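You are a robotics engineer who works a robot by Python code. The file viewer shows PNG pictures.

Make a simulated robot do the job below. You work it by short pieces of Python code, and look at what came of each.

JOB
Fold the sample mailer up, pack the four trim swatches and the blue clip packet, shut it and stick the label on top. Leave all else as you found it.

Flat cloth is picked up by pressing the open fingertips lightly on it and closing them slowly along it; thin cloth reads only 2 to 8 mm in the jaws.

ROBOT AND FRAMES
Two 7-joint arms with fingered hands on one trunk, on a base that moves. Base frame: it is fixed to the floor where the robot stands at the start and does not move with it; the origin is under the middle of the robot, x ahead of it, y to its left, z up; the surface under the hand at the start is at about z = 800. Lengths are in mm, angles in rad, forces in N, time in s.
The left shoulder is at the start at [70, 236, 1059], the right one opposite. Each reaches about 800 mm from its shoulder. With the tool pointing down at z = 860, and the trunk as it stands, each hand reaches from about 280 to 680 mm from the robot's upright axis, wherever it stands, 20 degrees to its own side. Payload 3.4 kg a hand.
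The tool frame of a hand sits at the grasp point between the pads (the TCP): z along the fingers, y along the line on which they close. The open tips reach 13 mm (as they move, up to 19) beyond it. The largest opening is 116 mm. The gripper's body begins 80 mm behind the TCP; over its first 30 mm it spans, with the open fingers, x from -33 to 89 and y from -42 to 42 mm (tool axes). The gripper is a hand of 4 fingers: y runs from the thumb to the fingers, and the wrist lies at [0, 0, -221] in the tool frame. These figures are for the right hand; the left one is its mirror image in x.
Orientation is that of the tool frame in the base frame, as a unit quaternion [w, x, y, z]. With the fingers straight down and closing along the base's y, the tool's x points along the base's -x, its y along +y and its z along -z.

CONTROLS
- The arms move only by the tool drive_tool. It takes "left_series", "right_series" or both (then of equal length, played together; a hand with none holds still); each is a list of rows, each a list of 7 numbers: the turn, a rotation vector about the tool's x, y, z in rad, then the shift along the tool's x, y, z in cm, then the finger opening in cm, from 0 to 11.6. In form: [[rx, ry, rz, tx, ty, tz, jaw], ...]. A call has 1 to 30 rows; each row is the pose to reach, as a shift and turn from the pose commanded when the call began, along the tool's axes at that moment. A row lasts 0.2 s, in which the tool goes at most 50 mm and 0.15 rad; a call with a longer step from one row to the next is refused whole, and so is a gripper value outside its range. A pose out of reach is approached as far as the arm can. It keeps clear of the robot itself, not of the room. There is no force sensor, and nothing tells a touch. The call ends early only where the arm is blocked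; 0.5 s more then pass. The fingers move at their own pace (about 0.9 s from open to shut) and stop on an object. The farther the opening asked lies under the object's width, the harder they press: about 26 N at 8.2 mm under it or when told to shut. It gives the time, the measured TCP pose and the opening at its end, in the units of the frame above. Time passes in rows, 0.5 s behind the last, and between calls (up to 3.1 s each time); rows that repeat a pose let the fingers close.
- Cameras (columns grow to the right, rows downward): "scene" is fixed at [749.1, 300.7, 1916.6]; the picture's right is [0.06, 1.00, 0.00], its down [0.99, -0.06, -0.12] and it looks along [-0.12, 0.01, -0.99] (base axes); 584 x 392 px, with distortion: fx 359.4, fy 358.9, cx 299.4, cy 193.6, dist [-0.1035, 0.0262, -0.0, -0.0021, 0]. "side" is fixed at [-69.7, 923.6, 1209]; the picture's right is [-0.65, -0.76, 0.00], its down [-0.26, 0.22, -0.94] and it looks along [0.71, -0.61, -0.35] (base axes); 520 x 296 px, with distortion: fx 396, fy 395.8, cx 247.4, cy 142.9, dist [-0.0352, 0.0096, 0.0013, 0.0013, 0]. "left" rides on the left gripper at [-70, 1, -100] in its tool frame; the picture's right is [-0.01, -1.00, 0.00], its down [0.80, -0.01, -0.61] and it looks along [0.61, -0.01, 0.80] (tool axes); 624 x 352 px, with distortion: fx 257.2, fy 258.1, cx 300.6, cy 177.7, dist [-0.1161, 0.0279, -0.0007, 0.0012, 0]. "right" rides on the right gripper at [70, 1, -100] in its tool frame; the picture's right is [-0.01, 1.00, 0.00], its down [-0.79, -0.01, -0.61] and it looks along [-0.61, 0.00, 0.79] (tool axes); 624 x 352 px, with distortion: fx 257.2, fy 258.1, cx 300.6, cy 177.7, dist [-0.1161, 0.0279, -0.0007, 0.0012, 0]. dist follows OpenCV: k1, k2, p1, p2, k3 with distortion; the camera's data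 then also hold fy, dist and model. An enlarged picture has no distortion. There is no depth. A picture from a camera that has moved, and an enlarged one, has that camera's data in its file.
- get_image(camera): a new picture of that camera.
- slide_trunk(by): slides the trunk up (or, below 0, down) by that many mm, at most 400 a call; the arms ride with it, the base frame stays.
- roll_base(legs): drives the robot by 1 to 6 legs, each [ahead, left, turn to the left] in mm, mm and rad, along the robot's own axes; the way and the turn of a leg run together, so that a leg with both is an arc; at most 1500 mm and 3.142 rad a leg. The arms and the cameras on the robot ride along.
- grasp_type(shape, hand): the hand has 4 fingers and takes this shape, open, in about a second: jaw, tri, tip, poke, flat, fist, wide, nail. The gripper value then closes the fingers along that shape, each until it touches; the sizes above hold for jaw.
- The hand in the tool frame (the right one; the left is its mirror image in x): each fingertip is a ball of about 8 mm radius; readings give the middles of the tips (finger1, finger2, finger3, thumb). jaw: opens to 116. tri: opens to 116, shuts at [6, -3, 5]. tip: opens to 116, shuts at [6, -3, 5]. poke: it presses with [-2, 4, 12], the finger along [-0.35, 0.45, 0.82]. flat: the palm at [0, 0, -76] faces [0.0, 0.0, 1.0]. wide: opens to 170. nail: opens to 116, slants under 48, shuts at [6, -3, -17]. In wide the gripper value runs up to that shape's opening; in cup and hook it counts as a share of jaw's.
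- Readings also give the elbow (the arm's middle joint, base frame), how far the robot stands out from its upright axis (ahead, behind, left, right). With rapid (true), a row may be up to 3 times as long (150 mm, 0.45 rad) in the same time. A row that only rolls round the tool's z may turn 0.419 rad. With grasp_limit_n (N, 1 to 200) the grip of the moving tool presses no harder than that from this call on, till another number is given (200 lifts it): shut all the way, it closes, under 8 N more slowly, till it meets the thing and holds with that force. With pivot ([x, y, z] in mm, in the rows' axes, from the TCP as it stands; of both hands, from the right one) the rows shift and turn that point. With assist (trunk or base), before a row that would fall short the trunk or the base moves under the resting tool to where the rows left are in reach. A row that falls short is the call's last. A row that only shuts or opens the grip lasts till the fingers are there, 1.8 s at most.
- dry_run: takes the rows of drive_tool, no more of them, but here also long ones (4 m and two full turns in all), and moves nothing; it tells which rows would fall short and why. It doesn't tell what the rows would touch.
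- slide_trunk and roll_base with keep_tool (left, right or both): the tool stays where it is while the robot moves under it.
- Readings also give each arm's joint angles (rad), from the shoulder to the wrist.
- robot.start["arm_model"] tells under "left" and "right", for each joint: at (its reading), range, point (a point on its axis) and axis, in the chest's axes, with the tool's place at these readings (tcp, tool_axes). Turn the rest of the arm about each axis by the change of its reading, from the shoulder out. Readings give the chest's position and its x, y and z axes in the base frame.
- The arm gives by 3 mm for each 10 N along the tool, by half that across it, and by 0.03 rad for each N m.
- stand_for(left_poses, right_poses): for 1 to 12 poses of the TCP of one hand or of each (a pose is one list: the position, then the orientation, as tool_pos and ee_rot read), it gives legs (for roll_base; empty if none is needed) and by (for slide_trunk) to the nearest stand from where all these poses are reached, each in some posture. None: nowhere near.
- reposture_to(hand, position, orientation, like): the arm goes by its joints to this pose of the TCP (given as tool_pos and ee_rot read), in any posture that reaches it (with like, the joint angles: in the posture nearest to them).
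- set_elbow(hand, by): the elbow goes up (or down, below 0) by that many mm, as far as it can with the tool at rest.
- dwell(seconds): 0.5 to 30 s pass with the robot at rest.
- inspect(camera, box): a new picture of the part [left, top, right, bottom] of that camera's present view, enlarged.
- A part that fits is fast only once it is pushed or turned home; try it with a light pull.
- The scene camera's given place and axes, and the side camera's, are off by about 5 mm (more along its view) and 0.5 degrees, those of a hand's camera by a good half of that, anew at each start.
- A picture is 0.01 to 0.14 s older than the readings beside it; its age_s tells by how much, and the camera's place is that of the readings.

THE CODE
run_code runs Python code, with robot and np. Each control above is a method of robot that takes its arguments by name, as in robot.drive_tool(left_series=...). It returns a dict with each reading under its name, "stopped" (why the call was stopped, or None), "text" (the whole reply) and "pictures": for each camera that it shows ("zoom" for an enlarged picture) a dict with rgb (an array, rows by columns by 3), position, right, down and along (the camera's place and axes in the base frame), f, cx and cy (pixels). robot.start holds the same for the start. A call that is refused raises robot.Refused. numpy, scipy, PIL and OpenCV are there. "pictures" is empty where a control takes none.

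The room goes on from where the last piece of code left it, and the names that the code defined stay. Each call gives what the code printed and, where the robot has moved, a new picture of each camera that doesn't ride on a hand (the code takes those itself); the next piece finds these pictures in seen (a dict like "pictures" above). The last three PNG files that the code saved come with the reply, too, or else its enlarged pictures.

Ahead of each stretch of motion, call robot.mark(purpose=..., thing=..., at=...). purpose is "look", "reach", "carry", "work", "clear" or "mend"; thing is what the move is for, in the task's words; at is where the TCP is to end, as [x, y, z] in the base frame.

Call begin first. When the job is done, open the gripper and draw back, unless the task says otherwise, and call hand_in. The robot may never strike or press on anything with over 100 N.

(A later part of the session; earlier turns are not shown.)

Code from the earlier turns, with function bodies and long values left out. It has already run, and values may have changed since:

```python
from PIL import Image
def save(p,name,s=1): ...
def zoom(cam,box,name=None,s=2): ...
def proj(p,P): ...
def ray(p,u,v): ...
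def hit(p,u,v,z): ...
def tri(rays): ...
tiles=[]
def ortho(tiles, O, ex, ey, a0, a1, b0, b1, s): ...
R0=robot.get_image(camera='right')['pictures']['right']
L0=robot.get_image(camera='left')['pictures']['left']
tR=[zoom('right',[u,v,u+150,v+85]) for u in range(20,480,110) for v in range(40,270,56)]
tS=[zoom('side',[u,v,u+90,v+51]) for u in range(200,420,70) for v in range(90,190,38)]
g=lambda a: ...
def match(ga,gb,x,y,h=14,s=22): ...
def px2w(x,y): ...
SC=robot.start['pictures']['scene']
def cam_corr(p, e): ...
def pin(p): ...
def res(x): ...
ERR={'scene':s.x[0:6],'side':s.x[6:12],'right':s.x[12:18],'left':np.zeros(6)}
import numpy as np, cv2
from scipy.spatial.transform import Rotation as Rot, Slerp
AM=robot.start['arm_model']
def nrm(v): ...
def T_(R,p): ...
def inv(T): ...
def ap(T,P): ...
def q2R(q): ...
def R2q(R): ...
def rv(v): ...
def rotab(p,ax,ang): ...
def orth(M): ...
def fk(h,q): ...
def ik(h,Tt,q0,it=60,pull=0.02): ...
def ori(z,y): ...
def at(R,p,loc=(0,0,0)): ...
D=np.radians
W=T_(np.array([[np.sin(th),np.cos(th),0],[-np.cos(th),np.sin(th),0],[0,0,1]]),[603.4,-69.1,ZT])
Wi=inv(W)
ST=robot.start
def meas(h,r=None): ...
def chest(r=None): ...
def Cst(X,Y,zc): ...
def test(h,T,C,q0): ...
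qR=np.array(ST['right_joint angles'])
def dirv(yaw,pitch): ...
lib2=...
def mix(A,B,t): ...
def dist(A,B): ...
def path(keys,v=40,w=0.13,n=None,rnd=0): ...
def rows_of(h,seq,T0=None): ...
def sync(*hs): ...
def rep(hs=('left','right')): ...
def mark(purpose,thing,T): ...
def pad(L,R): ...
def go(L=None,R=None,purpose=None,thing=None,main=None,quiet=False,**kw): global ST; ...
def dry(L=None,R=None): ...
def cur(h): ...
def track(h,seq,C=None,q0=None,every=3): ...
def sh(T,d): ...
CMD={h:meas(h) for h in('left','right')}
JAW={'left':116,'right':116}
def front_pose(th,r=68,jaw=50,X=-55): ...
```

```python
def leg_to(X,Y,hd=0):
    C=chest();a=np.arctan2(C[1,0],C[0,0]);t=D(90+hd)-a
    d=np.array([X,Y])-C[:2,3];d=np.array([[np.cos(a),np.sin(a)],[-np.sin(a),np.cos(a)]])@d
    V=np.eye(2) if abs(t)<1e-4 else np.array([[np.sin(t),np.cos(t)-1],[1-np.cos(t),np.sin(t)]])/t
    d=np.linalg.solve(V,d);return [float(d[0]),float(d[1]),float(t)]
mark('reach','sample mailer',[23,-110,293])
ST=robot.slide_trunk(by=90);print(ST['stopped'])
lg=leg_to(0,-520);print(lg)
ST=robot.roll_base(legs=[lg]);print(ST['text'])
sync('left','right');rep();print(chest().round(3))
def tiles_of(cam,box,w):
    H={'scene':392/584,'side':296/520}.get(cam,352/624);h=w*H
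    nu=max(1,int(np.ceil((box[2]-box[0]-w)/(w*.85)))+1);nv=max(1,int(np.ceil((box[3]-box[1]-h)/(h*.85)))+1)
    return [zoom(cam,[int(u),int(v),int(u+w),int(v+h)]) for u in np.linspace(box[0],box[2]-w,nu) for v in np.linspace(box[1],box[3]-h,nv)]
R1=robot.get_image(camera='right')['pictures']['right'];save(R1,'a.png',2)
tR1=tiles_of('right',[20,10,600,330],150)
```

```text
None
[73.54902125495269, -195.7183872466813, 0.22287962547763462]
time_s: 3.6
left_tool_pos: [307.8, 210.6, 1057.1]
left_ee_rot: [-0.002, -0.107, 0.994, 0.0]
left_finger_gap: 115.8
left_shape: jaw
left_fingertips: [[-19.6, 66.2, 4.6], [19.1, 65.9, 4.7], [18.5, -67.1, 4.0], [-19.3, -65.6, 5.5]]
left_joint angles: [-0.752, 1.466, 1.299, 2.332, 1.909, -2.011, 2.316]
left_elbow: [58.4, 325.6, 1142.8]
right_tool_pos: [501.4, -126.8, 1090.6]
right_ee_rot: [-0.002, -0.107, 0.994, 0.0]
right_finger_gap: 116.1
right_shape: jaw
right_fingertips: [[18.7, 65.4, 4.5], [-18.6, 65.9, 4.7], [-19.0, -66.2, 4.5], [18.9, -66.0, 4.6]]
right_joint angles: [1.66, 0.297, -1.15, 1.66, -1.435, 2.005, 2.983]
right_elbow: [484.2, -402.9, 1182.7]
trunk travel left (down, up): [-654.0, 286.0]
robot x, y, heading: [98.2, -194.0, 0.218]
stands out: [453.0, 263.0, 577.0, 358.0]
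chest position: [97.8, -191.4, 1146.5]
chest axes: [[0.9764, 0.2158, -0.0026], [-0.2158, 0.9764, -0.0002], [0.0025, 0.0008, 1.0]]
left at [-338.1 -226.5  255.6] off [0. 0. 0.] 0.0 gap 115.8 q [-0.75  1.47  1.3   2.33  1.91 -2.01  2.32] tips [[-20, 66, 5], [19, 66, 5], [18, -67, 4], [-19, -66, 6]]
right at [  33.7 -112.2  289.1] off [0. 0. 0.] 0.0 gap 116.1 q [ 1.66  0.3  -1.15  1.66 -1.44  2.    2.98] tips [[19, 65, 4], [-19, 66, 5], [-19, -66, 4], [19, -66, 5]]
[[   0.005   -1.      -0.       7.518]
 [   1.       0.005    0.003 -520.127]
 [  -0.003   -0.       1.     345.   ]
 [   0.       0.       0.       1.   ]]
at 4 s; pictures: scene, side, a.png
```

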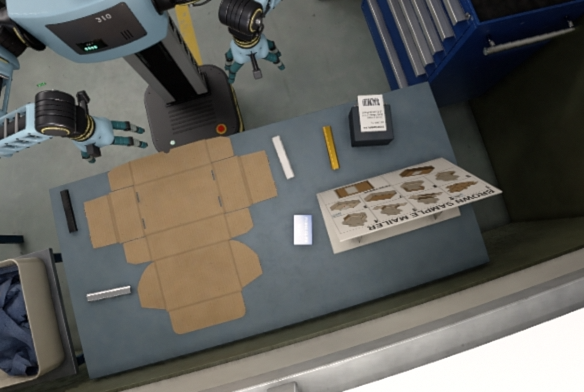

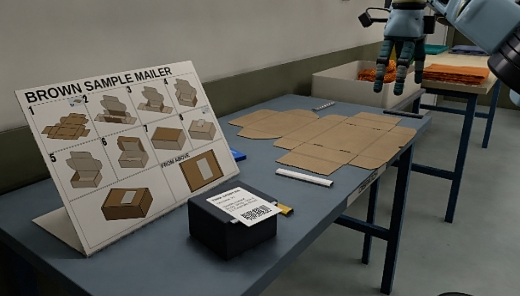

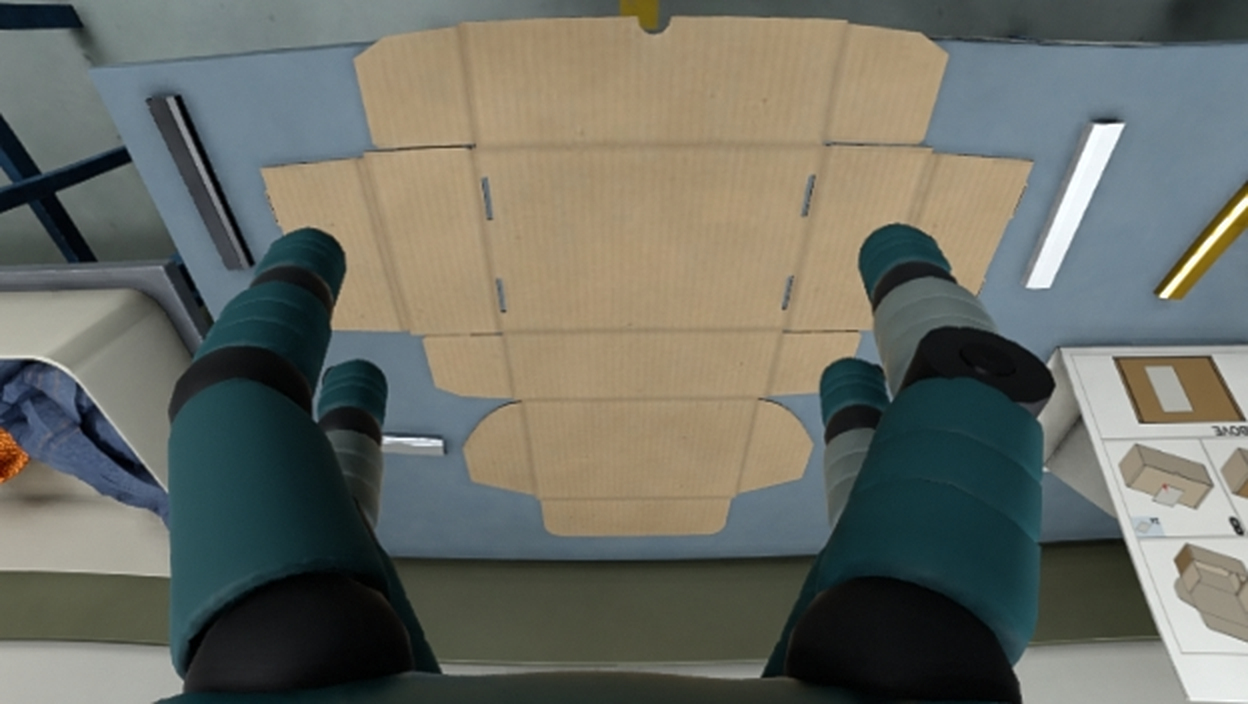

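```python
Rdn=ori([0,0,-1],[-1,0,0])
Hold=at(Rdn,[45,50,16])
Rs=path([cur('right'),(sh(Hold,[0,0,35]),90)],v=30)
F0=front_pose(0,r=81,X=-70);print(F0.round(2),ap(F0,[[19,-33,5],[-19,-33,5]]))
Lp=sh(F0,[-5,-28,-2])
Ls=path([cur('left'),(Lp,50)],v=40,w=0.13)
print(len(Ls),len(Rs))
dry(L=Ls,R=Rs);track('left',Ls)
```

```text
[[  -0.91    0.24    0.35  -70.  ]
 [   0.42    0.52    0.74 -157.09]
 [   0.      0.82   -0.57   21.9 ]
 [   0.      0.      0.      1.  ]] [[ -93.48823281 -162.5          -8.        ]
 [ -59.04853691 -178.55949395   -8.        ]]
17 10
left hand would fall short: row 3, 4, 5, 6, 7, 8, 9, 10, 11, 12, 13, 14, 15, 16, 17 (row 3: joint 4 at its end (1 is at the shoulder); short by 19.0 mm and 0.105 rad; another posture of the arm reaches the last pose; with assist the robot looks for a place from which the rows are in reach)
left fingertips at the last pose, as now bent (base frame): [[443.0, -64.0, 873.0], [450.0, -26.0, 873.0], [377.0, -11.0, 765.0], [369.0, -48.0, 765.0]]
right fingertips at the last pose, as now bent (base frame): [[628.0, -43.0, 849.0], [665.0, -34.0, 850.0], [695.0, -163.0, 850.0], [658.0, -171.0, 850.0]]
  0 [-0.66  1.47  1.17  2.41  1.85 -1.95  2.26] 0.0 0.0 elbow [-502. -442.  337.] wrist [-315. -236.  462.]
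  2 [ 0.17  1.46  0.26  2.5   1.7  -1.89  2.17] 14.3 0.034 elbow [-499. -418.  328.] wrist [-274. -258.  431.]
  3 [ 0.19  1.88  0.11  2.5   1.8  -1.46  2.06] 27.4 0.067 elbow [-487. -438.  435.] wrist [-256. -270.  414.]
  4 [ 0.02  2.08  0.2   2.5   1.82 -1.23  2.01] 39.3 0.096 elbow [-462. -424.  485.] wrist [-240. -282.  396.]
  5 [-0.12  2.24  0.27  2.5   1.79 -1.06  2.01] 49.8 0.123 elbow [-436. -402.  517.] wrist [-225. -293.  377.]
  6 [-0.24  2.4   0.33  2.5   1.72 -0.91  2.05] 59.0 0.143 elbow [-403. -375.  542.] wrist [-212. -304.  357.]
  7 [-0.36  2.55  0.39  2.5   1.59 -0.8   2.17] 66.7 0.157 elbow [-370. -344.  554.] wrist [-201. -314.  337.]
  8 [-0.59  2.52  0.55  2.5   1.33 -0.92  2.31] 72.8 0.162 elbow [-373. -302.  525.] wrist [-191. -324.  317.]
  9 [-0.94  2.44  0.78  2.5   1.05 -1.18  2.34] 77.1 0.155 elbow [-388. -259.  459.] wrist [-182. -332.  296.]
  10 [-1.12  2.54  0.8   2.5   0.8  -1.27  2.44] 78.8 0.133 elbow [-364. -229.  430.] wrist [-175. -339.  274.]
  11 [-1.15  2.57  0.83  2.5   0.61 -1.39  2.42] 100.8 0.125 elbow [-357. -222.  426.] wrist [-169. -345.  253.]
  12 [-1.15  2.48  0.75  2.5   0.33 -1.33  2.32] 126.3 0.182 elbow [-379. -234.  419.] wrist [-164. -349.  231.]
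  13 [-1.15  2.29  0.4   2.5  -0.02 -0.94  2.28] 73.9 0.117 elbow [-425. -267.  398.] wrist [-160. -352.  210.]
  14 [-1.15  2.26  0.36  2.5  -0.16 -0.89  2.21] 67.1 0.137 elbow [-431. -273.  395.] wrist [-157. -353.  188.]
  15 [-1.15  2.22  0.3   2.5  -0.32 -0.84  2.17] 63.8 0.152 elbow [-438. -281.  391.] wrist [-154. -352.  167.]
  16 [-1.15  2.19  0.25  2.5  -0.48 -0.8   2.13] 66.0 0.159 elbow [-445. -289.  387.] wrist [-152. -349.  147.]
at 4 s; pictures: scene, side
```

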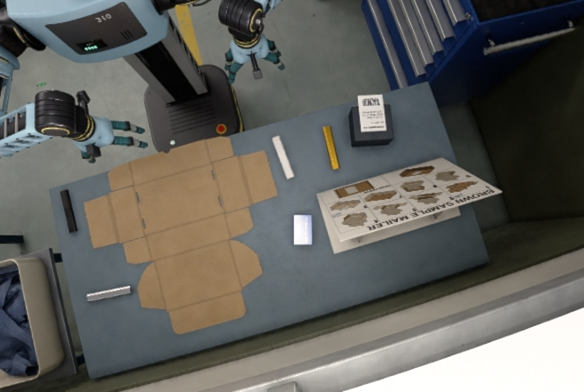

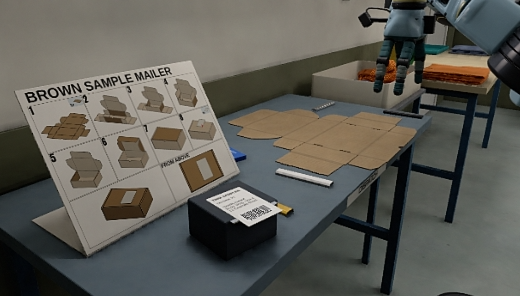

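```python
Lmid=sh(F0,[-25,-45,75])
qt,ep,er,el=test('left',Lmid,chest(),[-.1,.6,-.75,2.35,-.1,-1.1,.65]);print(qt.round(2),ep,er,el)
qn=np.array(ST['left_joint angles'])
for t in np.linspace(0,1,9):
    T,P,A=fk('left',qn+(qt-qn)*t);print((chest()@T)[:3,3].round(),ap(chest(),P[3]).round(),ap(chest(),P[5]).round())
```

```text
[-0.83  0.02 -0.36  2.35 -0.03 -0.46 -0.27] 104.48160311429817 0.14756753943174628 [-222.29526472 -634.85314085  140.70249687]
[-337. -228.  256.] [-502. -445.  339.] [-337. -228.  477.]
[-354. -202.  188.] [-497. -477.  298.] [-373. -220.  408.]
[-364. -189.  116.] [-481. -509.  259.] [-394. -226.  332.]
[-358. -187.   46.] [-456. -540.  223.] [-393. -244.  258.]
[-331. -191.  -13.] [-422. -569.  192.] [-370. -269.  190.]
[-281. -195.  -54.] [-379. -595.  167.] [-328. -295.  138.]
[-213. -193.  -68.] [-330. -615.  150.] [-269. -319.  104.]
[-135. -181.  -49.] [-277. -628.  141.] [-202. -337.   94.]
[ -60. -162.    7.] [-222. -635.  141.] [-134. -345.  107.]
at 4 s; pictures: none, as the robot has not moved
```

```python
Lmid=at(mix(F0,front_pose(90),0.6)[:3,:3],[-95,-165,100])
qt,ep,er,el=test('left',Lmid,chest(),[.3,.5,-.7,2.3,.4,-1.6,.7]);print(qt.round(2),ep,er,el)
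for t in np.linspace(0,1,9):
    T,P,A=fk('left',qn+(qt-qn)*t);print((chest()@T)[:3,3].round(),ap(chest(),P[3]).round(),ap(chest(),P[5]).round())
Ls=path([(Lmid,116),(sh(mix(Lmid,Lp,.55),[0,-22,0]),80),(Lp,50)],v=30,rnd=1)
track('left',Ls,q0=qt,every=1)
for T,j in Ls: print(ap(T,[19,-j/2-8,5]).round())
```

```text
[ 0.32  0.31 -0.48  2.3   0.56 -2.    0.67] 43.93722014411754 0.09581250363584647 [-297.74021546 -343.5180103   102.27144958]
[-337. -228.  256.] [-502. -445.  339.] [-337. -228.  477.]
[-363. -223.  220.] [-498. -463.  303.] [-367. -226.  441.]
[-373. -218.  178.] [-488. -473.  262.] [-384. -222.  400.]
[-363. -210.  136.] [-471. -471.  220.] [-383. -214.  357.]
[-334. -195.   99.] [-447. -459.  180.] [-362. -201.  319.]
[-287. -176.   73.] [-416. -438.  146.] [-323. -187.  291.]
[-226. -155.   62.] [-380. -410.  121.] [-268. -175.  279.]
[-156. -135.   69.] [-341. -377.  106.] [-203. -171.  283.]
[ -81. -124.   93.] [-298. -344.  102.] [-133. -181.  301.]
  0 [ 0.08  0.04 -0.41  2.3   0.15 -1.94  0.29] 64.5 0.124 elbow [-226. -403.   75.] wrist [-150. -274.  273.]
  1 [-0.05  0.13 -0.51  2.3   0.07 -1.67  0.31] 83.7 0.119 elbow [-249. -439.   71.] wrist [-150. -305.  245.]
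  2 [-0.33  0.16 -0.54  2.3  -0.14 -1.23  0.24] 92.0 0.048 elbow [-256. -517.   80.] wrist [-150. -328.  214.]
  3 [-0.69 -0.01 -0.4   2.3  -0.12 -0.75 -0.12] 74.5 0.058 elbow [-215. -606.  118.] wrist [-150. -341.  181.]
  4 [-0.77  0.1  -0.37  2.3  -0.07 -0.53 -0.15] 48.0 0.059 elbow [-244. -621.  130.] wrist [-152. -349.  147.]
[-116. -221.   48.]
[-113. -222.   30.]
[-108. -216.   15.]
[-104. -205.    2.]
[ -98. -190.  -10.]
at 4 s; pictures: none, as the robot has not moved
```

```python
def ik(h,Tt,q0,it=80,pull=0.02):
    q=np.array(q0,float);lo,hi=np.array(AM[h]['range']).T;mid=(lo+hi)/2
    for k in range(it):
        T,P,A=fk(h,q)
        e=np.r_[(Tt[:3,3]-T[:3,3])/300,Rot.from_matrix(Tt[:3,:3]@T[:3,:3].T).as_rotvec()]
        if np.linalg.norm(e)<1e-4 and k>8: break
        J=np.r_[np.cross(A,T[:3,3]-P).T/300,A.T]
        w=np.ones(7)
        for _ in range(3):
            Jw=J*w;dq=w*(Jw.T@np.linalg.solve(Jw@Jw.T+1e-3*np.eye(6),e))
            bad=(((q>=hi-1e-6)&(dq>0))|((q<=lo+1e-6)&(dq<0)))&(w>0)
            if not bad.any(): break
            w[bad]=0
        if k<8:
            N=np.eye(7)-np.linalg.pinv(J)@J; u=(q-mid)/(hi-lo)*2
            dq=dq-pull*N@(u**5)*5
        s=np.abs(dq).max()
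        q=np.clip(q+dq*min(1,0.3/max(s,1e-9)),lo,hi)
    T,P,A=fk(h,q)
    return q,np.linalg.norm(Tt[:3,3]-T[:3,3]),np.linalg.norm(Rot.from_matrix(Tt[:3,:3]@T[:3,:3].T).as_rotvec()),P
Lmid=at(mix(F0,front_pose(90),0.5)[:3,:3],[-85,-150,100])
qt,ep,er,el=test('left',Lmid,chest(),[.3,.7,-.8,2.3,.6,-1.6,.9]);print(qt.round(2),ep,er,el)
for t in np.linspace(0,1,9):
    T,P,A=fk('left',qn+(qt-qn)*t);print((chest()@T)[:3,3].round(),ap(chest(),P[3]).round(),ap(chest(),P[5]).round())
Lp=sh(F0,[0,-22,-2])
Ls=path([(Lmid,116),(sh(mix(Lmid,Lp,.6),[0,-12,0]),70),(Lp,50)],v=25,rnd=1)
track('left',Ls,q0=qt,every=1)
for T,j in Ls: print(ap(T,[19,-j/2-8,5]).round())
```

```text
[ 0.41  0.73 -0.72  2.51  0.65 -1.67  0.96] 3.9621879557384747 0.007200374337202384 [-394.23373391 -343.64384057  155.33140962]
[-337. -228.  256.] [-502. -445.  339.] [-337. -228.  477.]
[-348. -218.  220.] [-500. -455.  313.] [-348. -223.  441.]
[-346. -207.  183.] [-495. -458.  284.] [-350. -218.  404.]
[-331. -195.  149.] [-486. -454.  254.] [-339. -213.  369.]
[-302. -180.  119.] [-474. -443.  225.] [-315. -209.  339.]
[-259. -165.   99.] [-458. -425.  199.] [-280. -206.  315.]
[-207. -152.   89.] [-439. -401.  178.] [-237. -209.  300.]
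[-147. -145.   89.] [-418. -374.  163.] [-189. -219.  293.]
[ -84. -146.   99.] [-394. -344.  155.] [-142. -239.  291.]
  0 [ 0.23  0.68 -0.74  2.51  0.39 -1.56  0.83] 20.0 0.027 elbow [-384. -379.  131.] wrist [-144. -277.  258.]
  1 [-0.04  0.65 -0.73  2.51  0.08 -1.36  0.71] 27.3 0.016 elbow [-378. -438.  116.] wrist [-144. -306.  223.]
  2 [-0.28  0.69 -0.72  2.51 -0.17 -1.09  0.68] 17.4 0.007 elbow [-386. -490.  124.] wrist [-145. -328.  186.]
  3 [-0.38  0.76 -0.73  2.49 -0.38 -0.9   0.77] 0.0 0.0 elbow [-403. -509.  142.] wrist [-147. -343.  147.]
[-107. -199.   41.]
[-103. -197.   23.]
[ -98. -192.    6.]
[ -93. -184.  -10.]
at 4 s; pictures: none, as the robot has not moved
```

```python
XF=-40
F0=front_pose(0,r=81,X=XF)
Lmid=at(mix(F0,front_pose(90),0.4)[:3,:3],[XF-5,-150,85])
qt,ep,er,el=test('left',Lmid,chest(),[.3,.7,-.8,2.3,.6,-1.6,.9]);print(qt.round(2),ep,er,el)
for t in np.linspace(0,1,9):
    T,P,A=fk('left',qn+(qt-qn)*t);print((chest()@T)[:3,3].round(),ap(chest(),P[3]).round(),ap(chest(),P[5]).round())
Lp=sh(F0,[0,-16,-2])
Ls=path([(Lmid,116),(sh(mix(Lmid,Lp,.6),[0,-8,0]),70),(Lp,50)],v=20,w=.1,rnd=1)
q=track('left',Ls,q0=qt,every=1)
for T,j in Ls: print(ap(T,[19,-j/2-8,5]).round())
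track('left',[(front_pose(t,X=XF),50) for t in range(0,121,15)],q0=q,every=1)
```

```text
[ 0.41  0.64 -0.91  2.5   0.39 -1.63  0.98] 4.95349833424702e-06 1.2704262907167396e-08 [-371.94275854 -340.738929    139.32946671]
[-337. -228.  256.] [-502. -445.  339.] [-337. -228.  477.]
[-352. -216.  213.] [-500. -456.  310.] [-350. -221.  435.]
[-352. -204.  169.] [-493. -460.  278.] [-351. -215.  391.]
[-335. -191.  128.] [-483. -456.  244.] [-337. -210.  349.]
[-300. -176.   94.] [-467. -444.  212.] [-307. -206.  313.]
[-250. -160.   71.] [-448. -425.  184.] [-264. -206.  288.]
[-187. -147.   63.] [-425. -400.  162.] [-212. -213.  272.]
[-117. -142.   68.] [-399. -372.  146.] [-157. -231.  267.]
[ -45. -150.   85.] [-372. -341.  139.] [-107. -261.  267.]
  0 [ 0.34  0.68 -0.97  2.51  0.24 -1.53  0.96] 3.1 0.003 elbow [-380. -359.  136.] wrist [-108. -280.  244.]
  1 [ 0.22  0.69 -0.99  2.51  0.05 -1.43  0.92] 5.9 0.004 elbow [-382. -387.  128.] wrist [-110. -299.  221.]
  2 [ 0.11  0.73 -1.02  2.51 -0.11 -1.31  0.91] 2.9 0.001 elbow [-391. -411.  128.] wrist [-112. -315.  197.]
  3 [ 0.05  0.77 -1.06  2.49 -0.27 -1.19  0.94] 0.0 0.0 elbow [-400. -426.  133.] wrist [-114. -328.  172.]
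  4 [ 0.    0.8  -1.09  2.44 -0.42 -1.08  0.99] 0.0 0.0 elbow [-405. -437.  136.] wrist [-117. -337.  147.]
[ -71. -193.   30.]
[ -69. -191.   19.]
[ -67. -187.   10.]
[ -65. -184.   -0.]
[ -63. -178.  -10.]
  0 [ 0.07  0.77 -1.05  2.39 -0.31 -1.06  0.95] 0.0 0.0 elbow [-400. -420.  134.] wrist [-117. -308.  149.]
  1 [ 0.18  0.71 -0.98  2.43 -0.02 -1.27  0.88] 0.0 0.0 elbow [-386. -396.  128.] wrist [-110. -283.  190.]
  2 [ 0.3   0.62 -0.89  2.4   0.25 -1.47  0.87] 0.0 0.0 elbow [-367. -365.  125.] wrist [-104. -249.  227.]
  3 [ 0.43  0.54 -0.83  2.31  0.49 -1.63  0.9 ] 0.0 0.0 elbow [-348. -330.  130.] wrist [ -99. -208.  257.]
  4 [ 0.59  0.49 -0.81  2.16  0.71 -1.72  0.96] 0.0 0.0 elbow [-336. -295.  147.] wrist [ -96. -161.  279.]
  5 [ 0.74  0.46 -0.83  1.96  0.92 -1.75  1.  ] 0.0 0.0 elbow [-328. -264.  171.] wrist [ -94. -111.  291.]
  6 [ 0.89  0.43 -0.9   1.73  1.12 -1.74  1.01] 0.0 0.0 elbow [-319. -239.  197.] wrist [-94. -58. 293.]
  7 [ 0.98  0.44 -0.98  1.65  1.18 -1.68  0.99] 0.0 0.0 elbow [-321. -228.  215.] wrist [-94. -40. 294.]
  8 [ 1.05  0.44 -1.05  1.55  1.23 -1.62  0.96] 0.0 0.0 elbow [-319. -219.  229.] wrist [-94. -23. 289.]
at 4 s; pictures: none, as the robot has not moved
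```

```python
mark('reach','sample mailer',Lmid)
ST=robot.slide_trunk(by=45);sync('left','right')
qt,ep,er,el=test('left',Lmid,chest(),[.3,.7,-.9,2.3,.4,-1.5,.95]);print(qt.round(2),ep,er,el)
qn=np.array(ST['left_joint angles'])
def repost(h,T,like):
    global ST
    Tw=W@T
    ST=robot.reposture_to(hand=h,position=[float(x) for x in Tw[:3,3]],orientation=R2q(Tw[:3,:3]),like=[float(x) for x in like])
    CMD[h]=T.copy();print(ST['stopped'],ST['time_s']);rep()
repost('left',Lmid,qt)
L1=robot.get_image(camera='left')['pictures']['left'];save(L1,'a.png',2)
tL1=tiles_of('left',[20,10,600,330],150)
Hold=at(Rdn,[62,48,16])
Rs=path([cur('right'),(sh(Hold,[0,0,30]),76)],v=35)
Ls=path([cur('left'),(sh(mix(Lmid,Lp,.6),[0,-8,0]),70),(Lp,50)],n=len(Rs),rnd=1)
dry(L=Ls,R=Rs)
```

```text
[ 0.32  0.67 -0.97  2.43  0.28 -1.48  0.97] 7.092567699947929e-07 1.7090823359546802e-09 [-380.3713986  -362.2723046   178.62368089]
None 8.9
left at [ -44.4 -150.1   84.2] off [ 0.6 -0.1 -0.8] 0.005 gap 115.8 q [ 0.3   0.66 -0.95  2.43  0.27 -1.49  0.95] tips [[-20, 66, 5], [19, 66, 5], [18, -67, 4], [-19, -66, 6]]
right at [  33.4 -112.4  335.7] off [-0.7  0.5  0.6] 0.0 gap 116.1 q [ 1.66  0.3  -1.15  1.66 -1.43  2.    2.98] tips [[19, 65, 4], [-19, 66, 5], [-19, -66, 4], [19, -66, 5]]
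every row is in reach
left fingertips at the last pose, as now bent (base frame): [[463.0, -96.0, 873.0], [471.0, -59.0, 873.0], [397.0, -43.0, 764.0], [389.0, -80.0, 764.0]]
right fingertips at the last pose, as now bent (base frame): [[630.0, -59.0, 843.0], [667.0, -50.0, 843.0], [696.0, -179.0, 843.0], [659.0, -188.0, 843.0]]
at 9 s; pictures: scene, side, a.png
```

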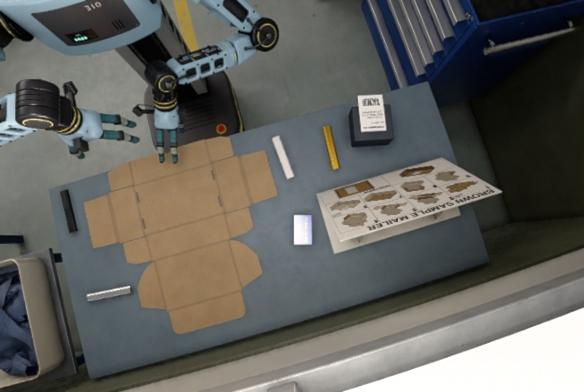

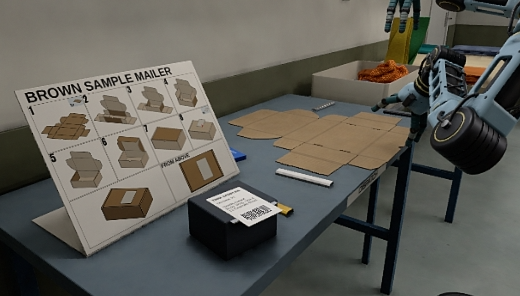

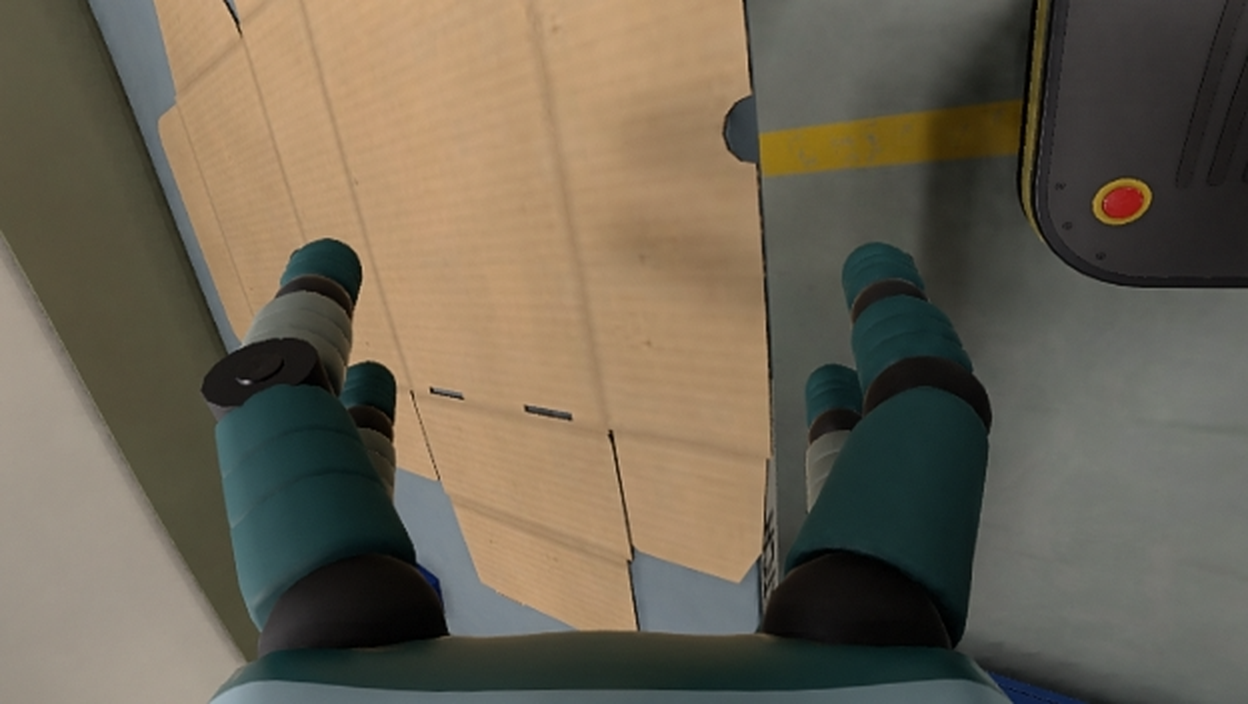

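```python
go(L=Ls,R=Rs,purpose='reach',thing='sample mailer',main='right')
R2=robot.get_image(camera='right')['pictures']['right'];save(R2,'a.png',2)
tR2=tiles_of('right',[20,10,600,330],150)
L2=robot.get_image(camera='left')['pictures']['left'];save(L2,'b.png',2)
tL2=tiles_of('left',[20,10,600,330],150)
zoom('side',[330,60,520,190],'c.png',2.5)
```

```text
t 12.3 rows 10
left at [ -40.2 -173.2   20.6] off [-0.2 -0.1  0.7] 0.003 gap 50.2 q [ 0.03  0.79 -1.18  2.29 -0.52 -0.98  1.12] tips [[-19, 33, 4], [19, 34, 5], [20, -33, 5], [-19, -33, 4]]
right at [63.4 48.2 46.3] off [1.4 0.2 0.3] 0.005 gap 76.8 q [ 1.38  0.12 -1.67  0.89 -1.64  1.35  2.34] tips [[19, 45, 6], [-19, 45, 5], [-19, -46, 5], [20, -47, 5]]
at 12 s; pictures: scene, side, a.png, b.png, c.png
```

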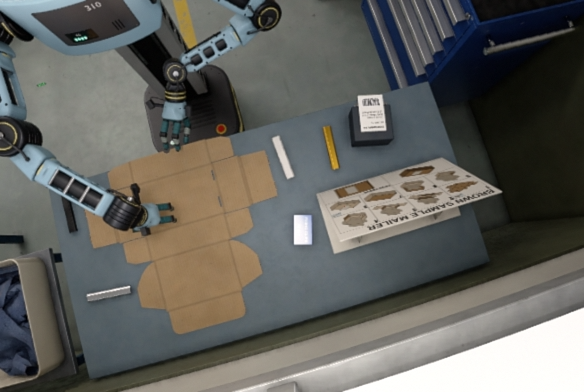

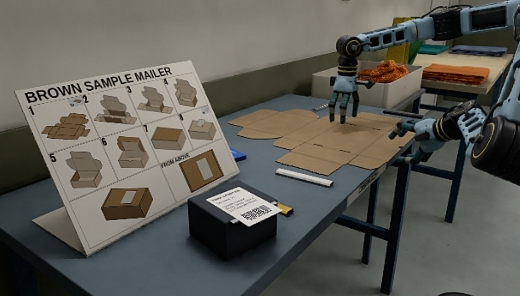

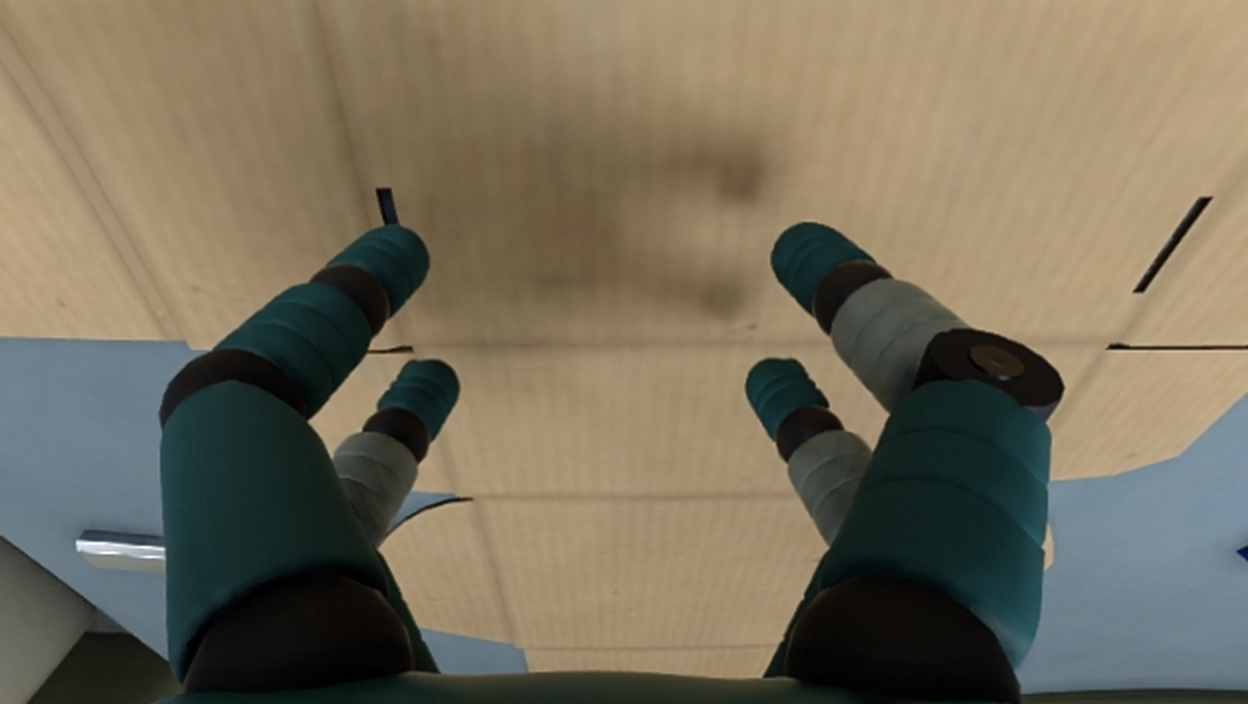

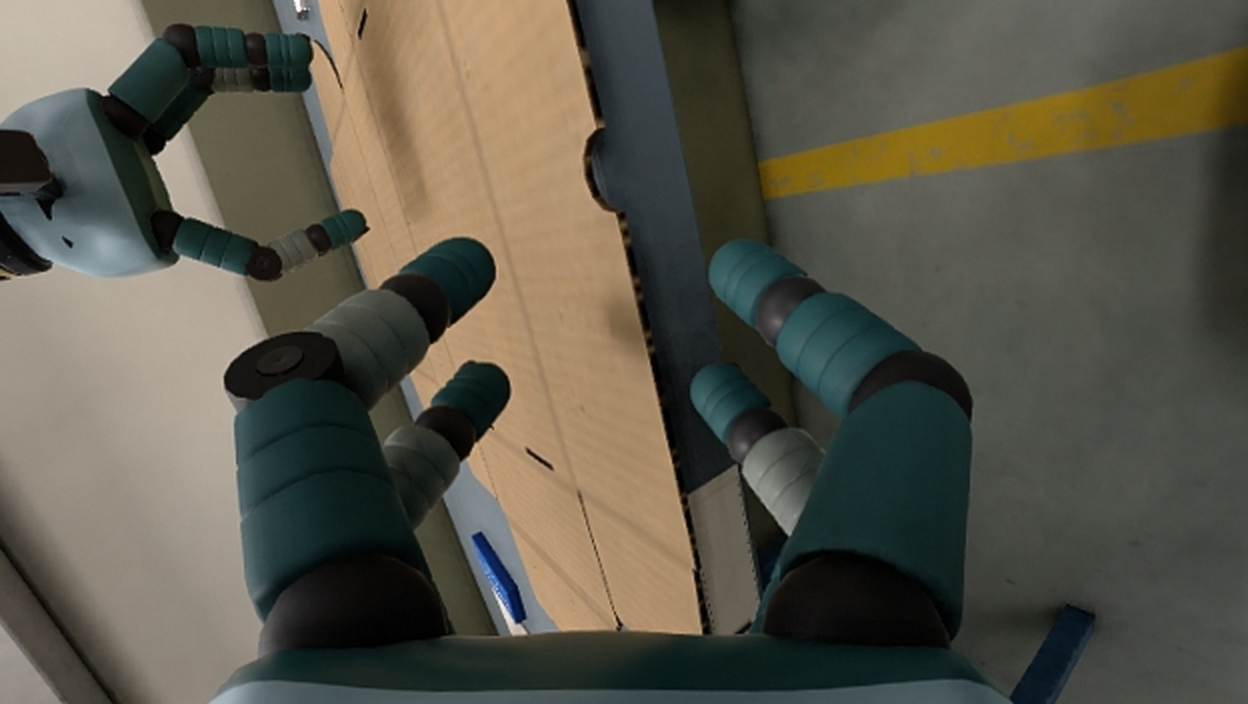

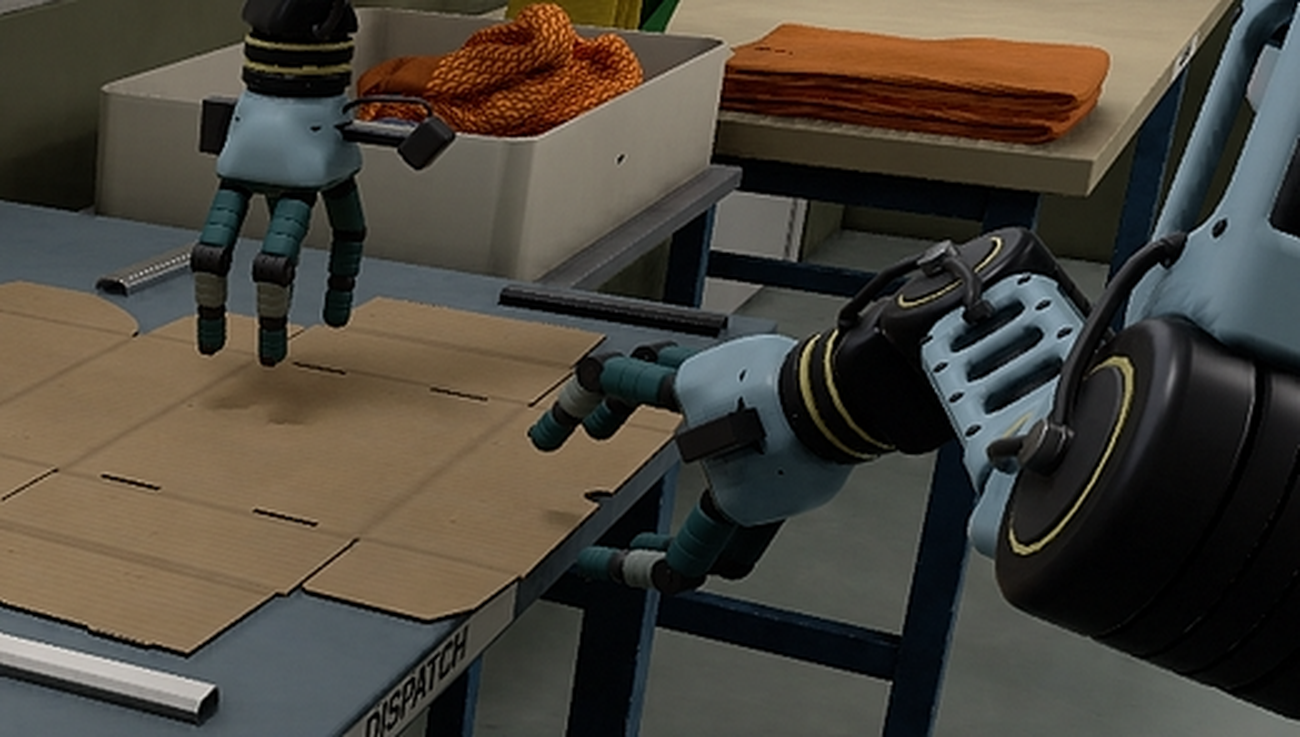

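```python
def toW(p):  # camera dict into table frame
    q=dict(p);q['position']=ap(Wi,p['position'])
    for k in('right','down','along'): q[k]=Wi[:3,:3]@np.array(p[k])
    return q
views={'scene':('scene',tiles),'side':('side',tS),'R0':('right',tR),'R1':('right',tR1),'R2':('right',tR2),'L1':('left',tL1),'L2':('left',tL2)}
OR={}
for k,(c,ts) in views.items():
    OR[k]=ortho([toW(cam_corr(t,ERR[c])) for t in ts],[0,0,3],[1,0,0],[0,1,0],-400,400,-200,450,2)
gg=lambda a: (lambda x: cv2.GaussianBlur(x,(0,0),1.5)-cv2.GaussianBlur(x,(0,0),8))(cv2.cvtColor(a,cv2.COLOR_RGB2GRAY).astype(np.float32))
GG={k:gg(v) for k,v in OR.items()}
FE=[(-124,60),(-124,26),(-124,-27),(-124,-60),(124,60),(124,26),(124,-27),(124,-60),(-48,219),(-51,301),(58,247),(-95,121),(13,74),(50,-92),(-80,-113),(-130,83),(-130,-84),(130,83),(130,-84),(-120,166),(120,166),(-246,44),(-238,-19),(256,61),(256,-28),(-180,146),(82,361),(53,357),(-301,76),(301,75),(-301,-75),(301,-76),(-193,292),(193,291),(-214,83),(214,83),(-214,-83),(214,-83)]
OBS=[]
for i,(X,Y) in enumerate(FE):
    x=int((X+400)*2);y=int((450-Y)*2);s_=''
    for k,(c,ts) in views.items():
        if k=='scene': a=(0,0,1)
        else: a=match(GG['scene'],GG[k],x,y,h=18,s=14)
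        if a[2]>0.88:
            cam=toW(ts[0]);cam.update(f=300,cx=0,cy=0);cam.pop('fy',None);cam['dist']=None
            uv=proj(cam_corr(cam,ERR[c]),[X+a[0]/2,Y-a[1]/2,3]);OBS.append((i,k,c,cam,uv))
            if k!='scene': s_+=' %s(%.1f,%.1f)'%(k,a[0]/2,-a[1]/2)
    print((X,Y),s_)
m=np.vstack([np.hstack([OR['R1'],OR['R2']]),np.hstack([OR['L1'],OR['L2']])]);Image.fromarray(m).resize((1600,1300)).save('a.png')
```

```text
(-124, 60)  side(4.1,2.2) R0(-0.4,2.2) R1(-1.9,3.2) R2(-3.4,2.2) L1(-1.2,-4.6)
(-124, 26)  R0(-0.5,2.2) R1(-2.0,3.1) L1(-1.5,-3.2)
(-124, -27)  R0(-0.5,2.3) R1(-1.9,3.0) L1(-1.3,-1.8) L2(0.9,-5.7)
(-124, -60)  R0(-0.6,2.1) R1(-2.0,2.7) L1(-1.5,-0.6) L2(0.8,-3.5)
(124, 60)  R0(0.5,2.1) R1(-0.4,3.2)
(124, 26)  R0(0.6,2.1) R1(-0.3,2.9) R2(0.2,2.0)
(124, -27)  R1(-0.2,2.8)
(124, -60)  side(5.0,3.0) R1(-0.1,2.6)
(-48, 219)  side(4.7,3.0) R0(-0.0,3.0) R1(-1.4,4.2)
(-51, 301)  side(4.6,3.2) R0(-0.0,3.6) R1(-1.5,4.7)
(58, 247)  side(5.1,3.2) R0(0.4,3.1) R1(-0.9,4.1) R2(-1.2,5.3)
(-95, 121)  side(4.7,2.8) R0(-0.2,2.6) R1(-1.6,3.6)
(13, 74)  R0(0.2,2.3) R1(-0.9,3.1) L1(-5.1,-4.5)
(50, -92)  R0(0.3,1.7) R1(-0.4,2.3) L2(-6.4,-1.1)
(-80, -113)  side(4.2,2.3) R0(-0.2,1.8) R1(-1.2,2.4) L1(-2.3,0.9) L2(-1.0,-0.7)
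(-130, 83)  side(3.4,2.2) R0(-0.1,2.0) R1(-1.4,3.2) R2(-2.7,2.5) L1(-0.3,-5.6)
(-130, -84)  side(2.3,2.0) R0(-0.7,1.7) R1(-1.4,2.4) L1(-0.9,-0.3) L2(1.3,-3.1)
(130, 83)  R0(0.4,2.0) R1(-0.3,3.0)
(130, -84)  R1(0.2,2.4)
(-120, 166)  side(2.8,2.4) R0(-0.6,2.4) R1(-2.0,3.8)
(120, 166)  side(4.1,2.6) R0(1.0,2.1) R1(-0.2,3.2) R2(0.6,3.4) L1(-7.0,-7.0)
(-246, 44)  side(4.5,2.6) L1(3.0,-4.1)
(-238, -19)  side(4.5,2.5) L1(2.7,-2.3) L2(7.0,-6.5)
(256, 61)  R1(0.1,2.9)
(256, -28) 
(-180, 146)  side(4.6,2.9) R0(-0.5,3.0) R2(-5.3,4.0)
(82, 361)  side(5.0,3.3) R0(0.6,3.6) R1(-0.9,4.5)
(53, 357)  side(4.9,3.2) R0(0.6,3.6) R1(-1.0,4.5)
(-301, 76)  L1(4.6,-5.0)
(301, 75) 
(-301, -75) 
(301, -76)  R1(0.3,2.5)
(-193, 292)  R0(-1.0,3.5) R1(-2.9,4.9)
(193, 291)  side(6.0,3.5) R0(1.1,3.4) R1(-0.2,3.9)
(-214, 83) 
(214, 83)  R1(-0.0,3.0)
(-214, -83)  R1(-2.0,2.6)
(214, -83)  R1(0.2,2.7)
at 12 s; pictures: a.png
```

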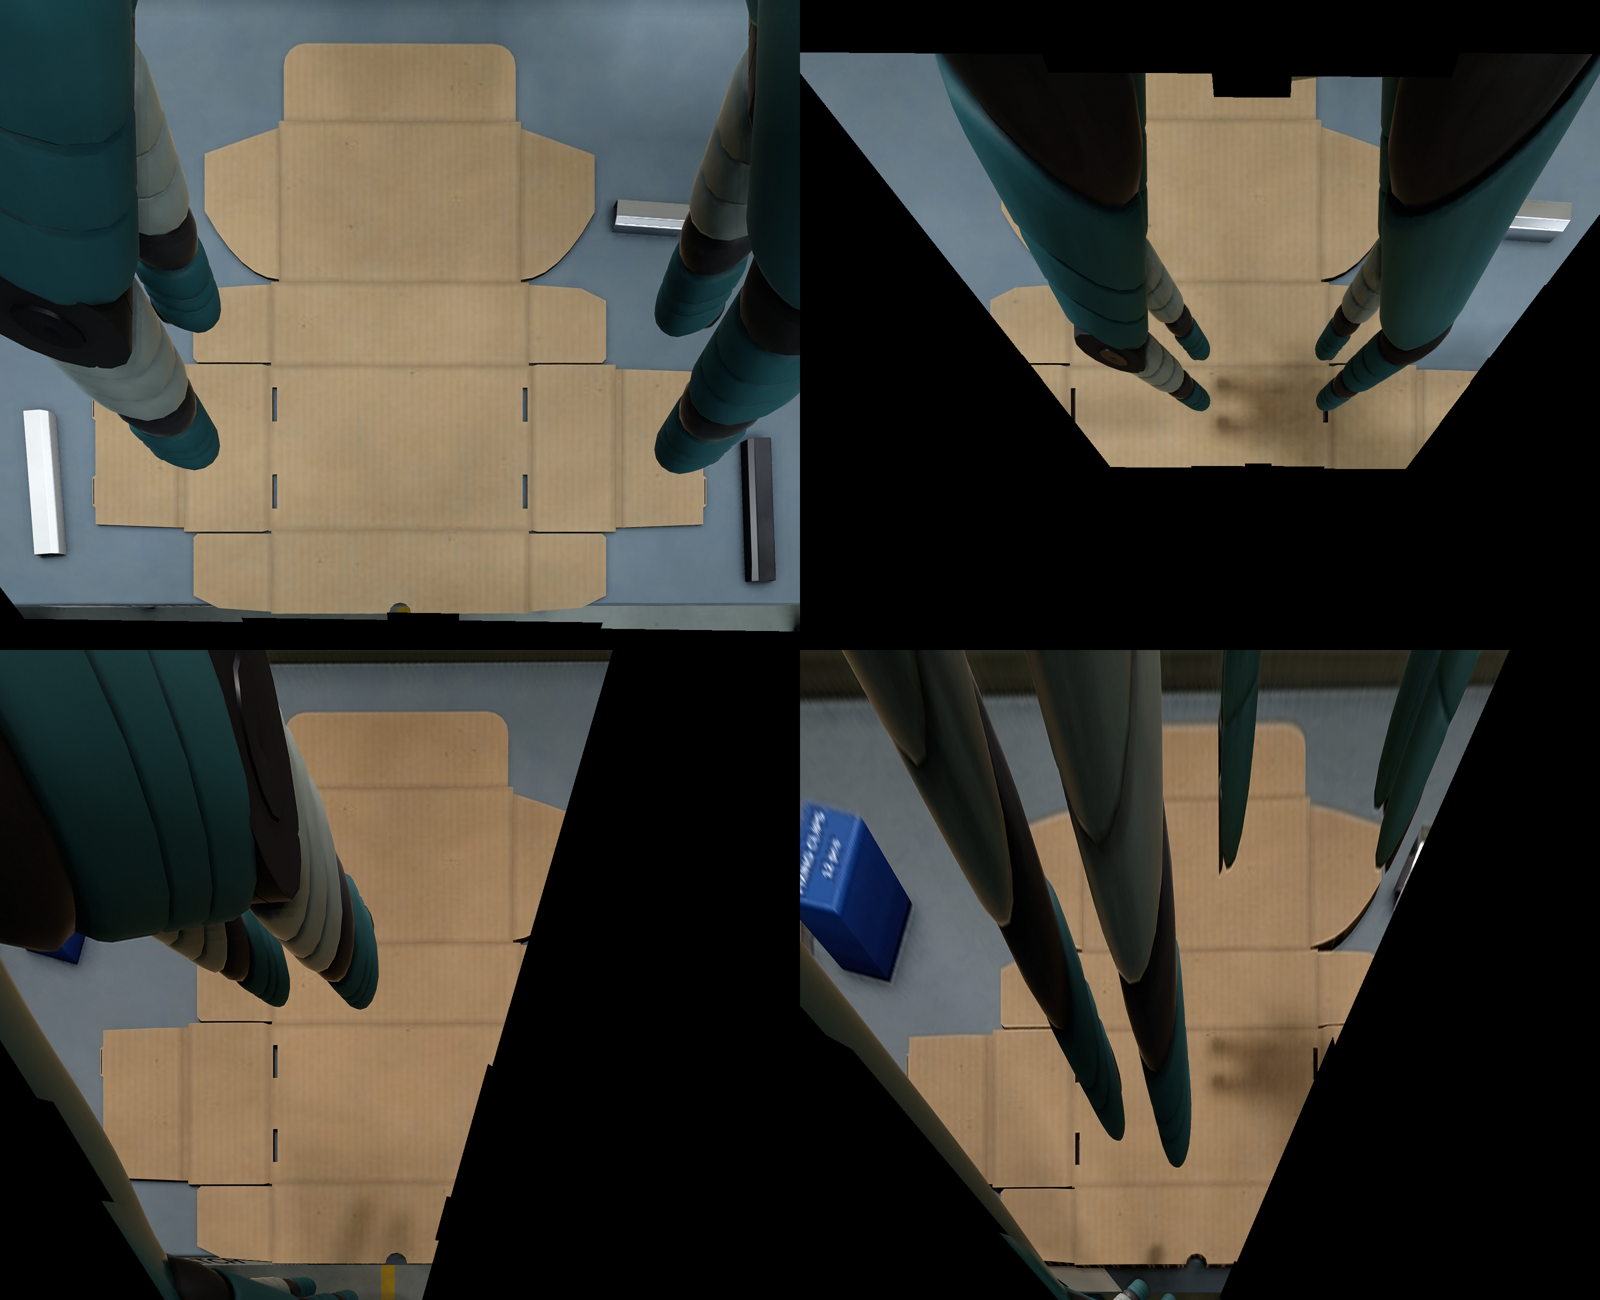

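```python
def tipov(p,Tw,tips,s=3,r=8):
    I=cv2.resize(p['rgb'],None,fx=s,fy=s,interpolation=cv2.INTER_CUBIC)
    for t in tips:
        c=ap(Tw,t);d=nrm(c-p['position']);a=nrm(np.cross(d,[.3,.5,.8]));b=np.cross(d,a)
        P=c+r*(np.cos(np.linspace(0,6.3,40))[:,None]*a+np.sin(np.linspace(0,6.3,40))[:,None]*b)
        uv=(proj(p,P)+0.5)*s-0.5
        cv2.polylines(I,[np.round(uv*8).astype(np.int32)],False,(255,0,0),1,cv2.LINE_AA,3)
    return I
def TW(h,r): return T_(q2R(r[h+'_ee_rot']),r[h+'_tool_pos'])
tips=[[x,y,5] for x in(19,-19) for y in(66,-66)]
a=tipov(R0,TW('right',robot.start),tips)[280:720,380:1480];b=tipov(L0,TW('left',robot.start),tips)[280:720,380:1480]
Image.fromarray(np.vstack([a,b])).save('a.png')
a=tipov(R2,TW('right',ST),ST['right_fingertips'])[280:720,380:1480];b=tipov(L2,TW('left',ST),ST['left_fingertips'])[280:720,380:1480]
Image.fromarray(np.vstack([a,b])).save('b.png')
z=zoom('left',[40,0,210,150]);Image.fromarray(tipov(z,TW('right',ST),ST['right_fingertips'],2)).save('c.png')
```

```text
at 12 s; pictures: a.png, b.png, c.png
```

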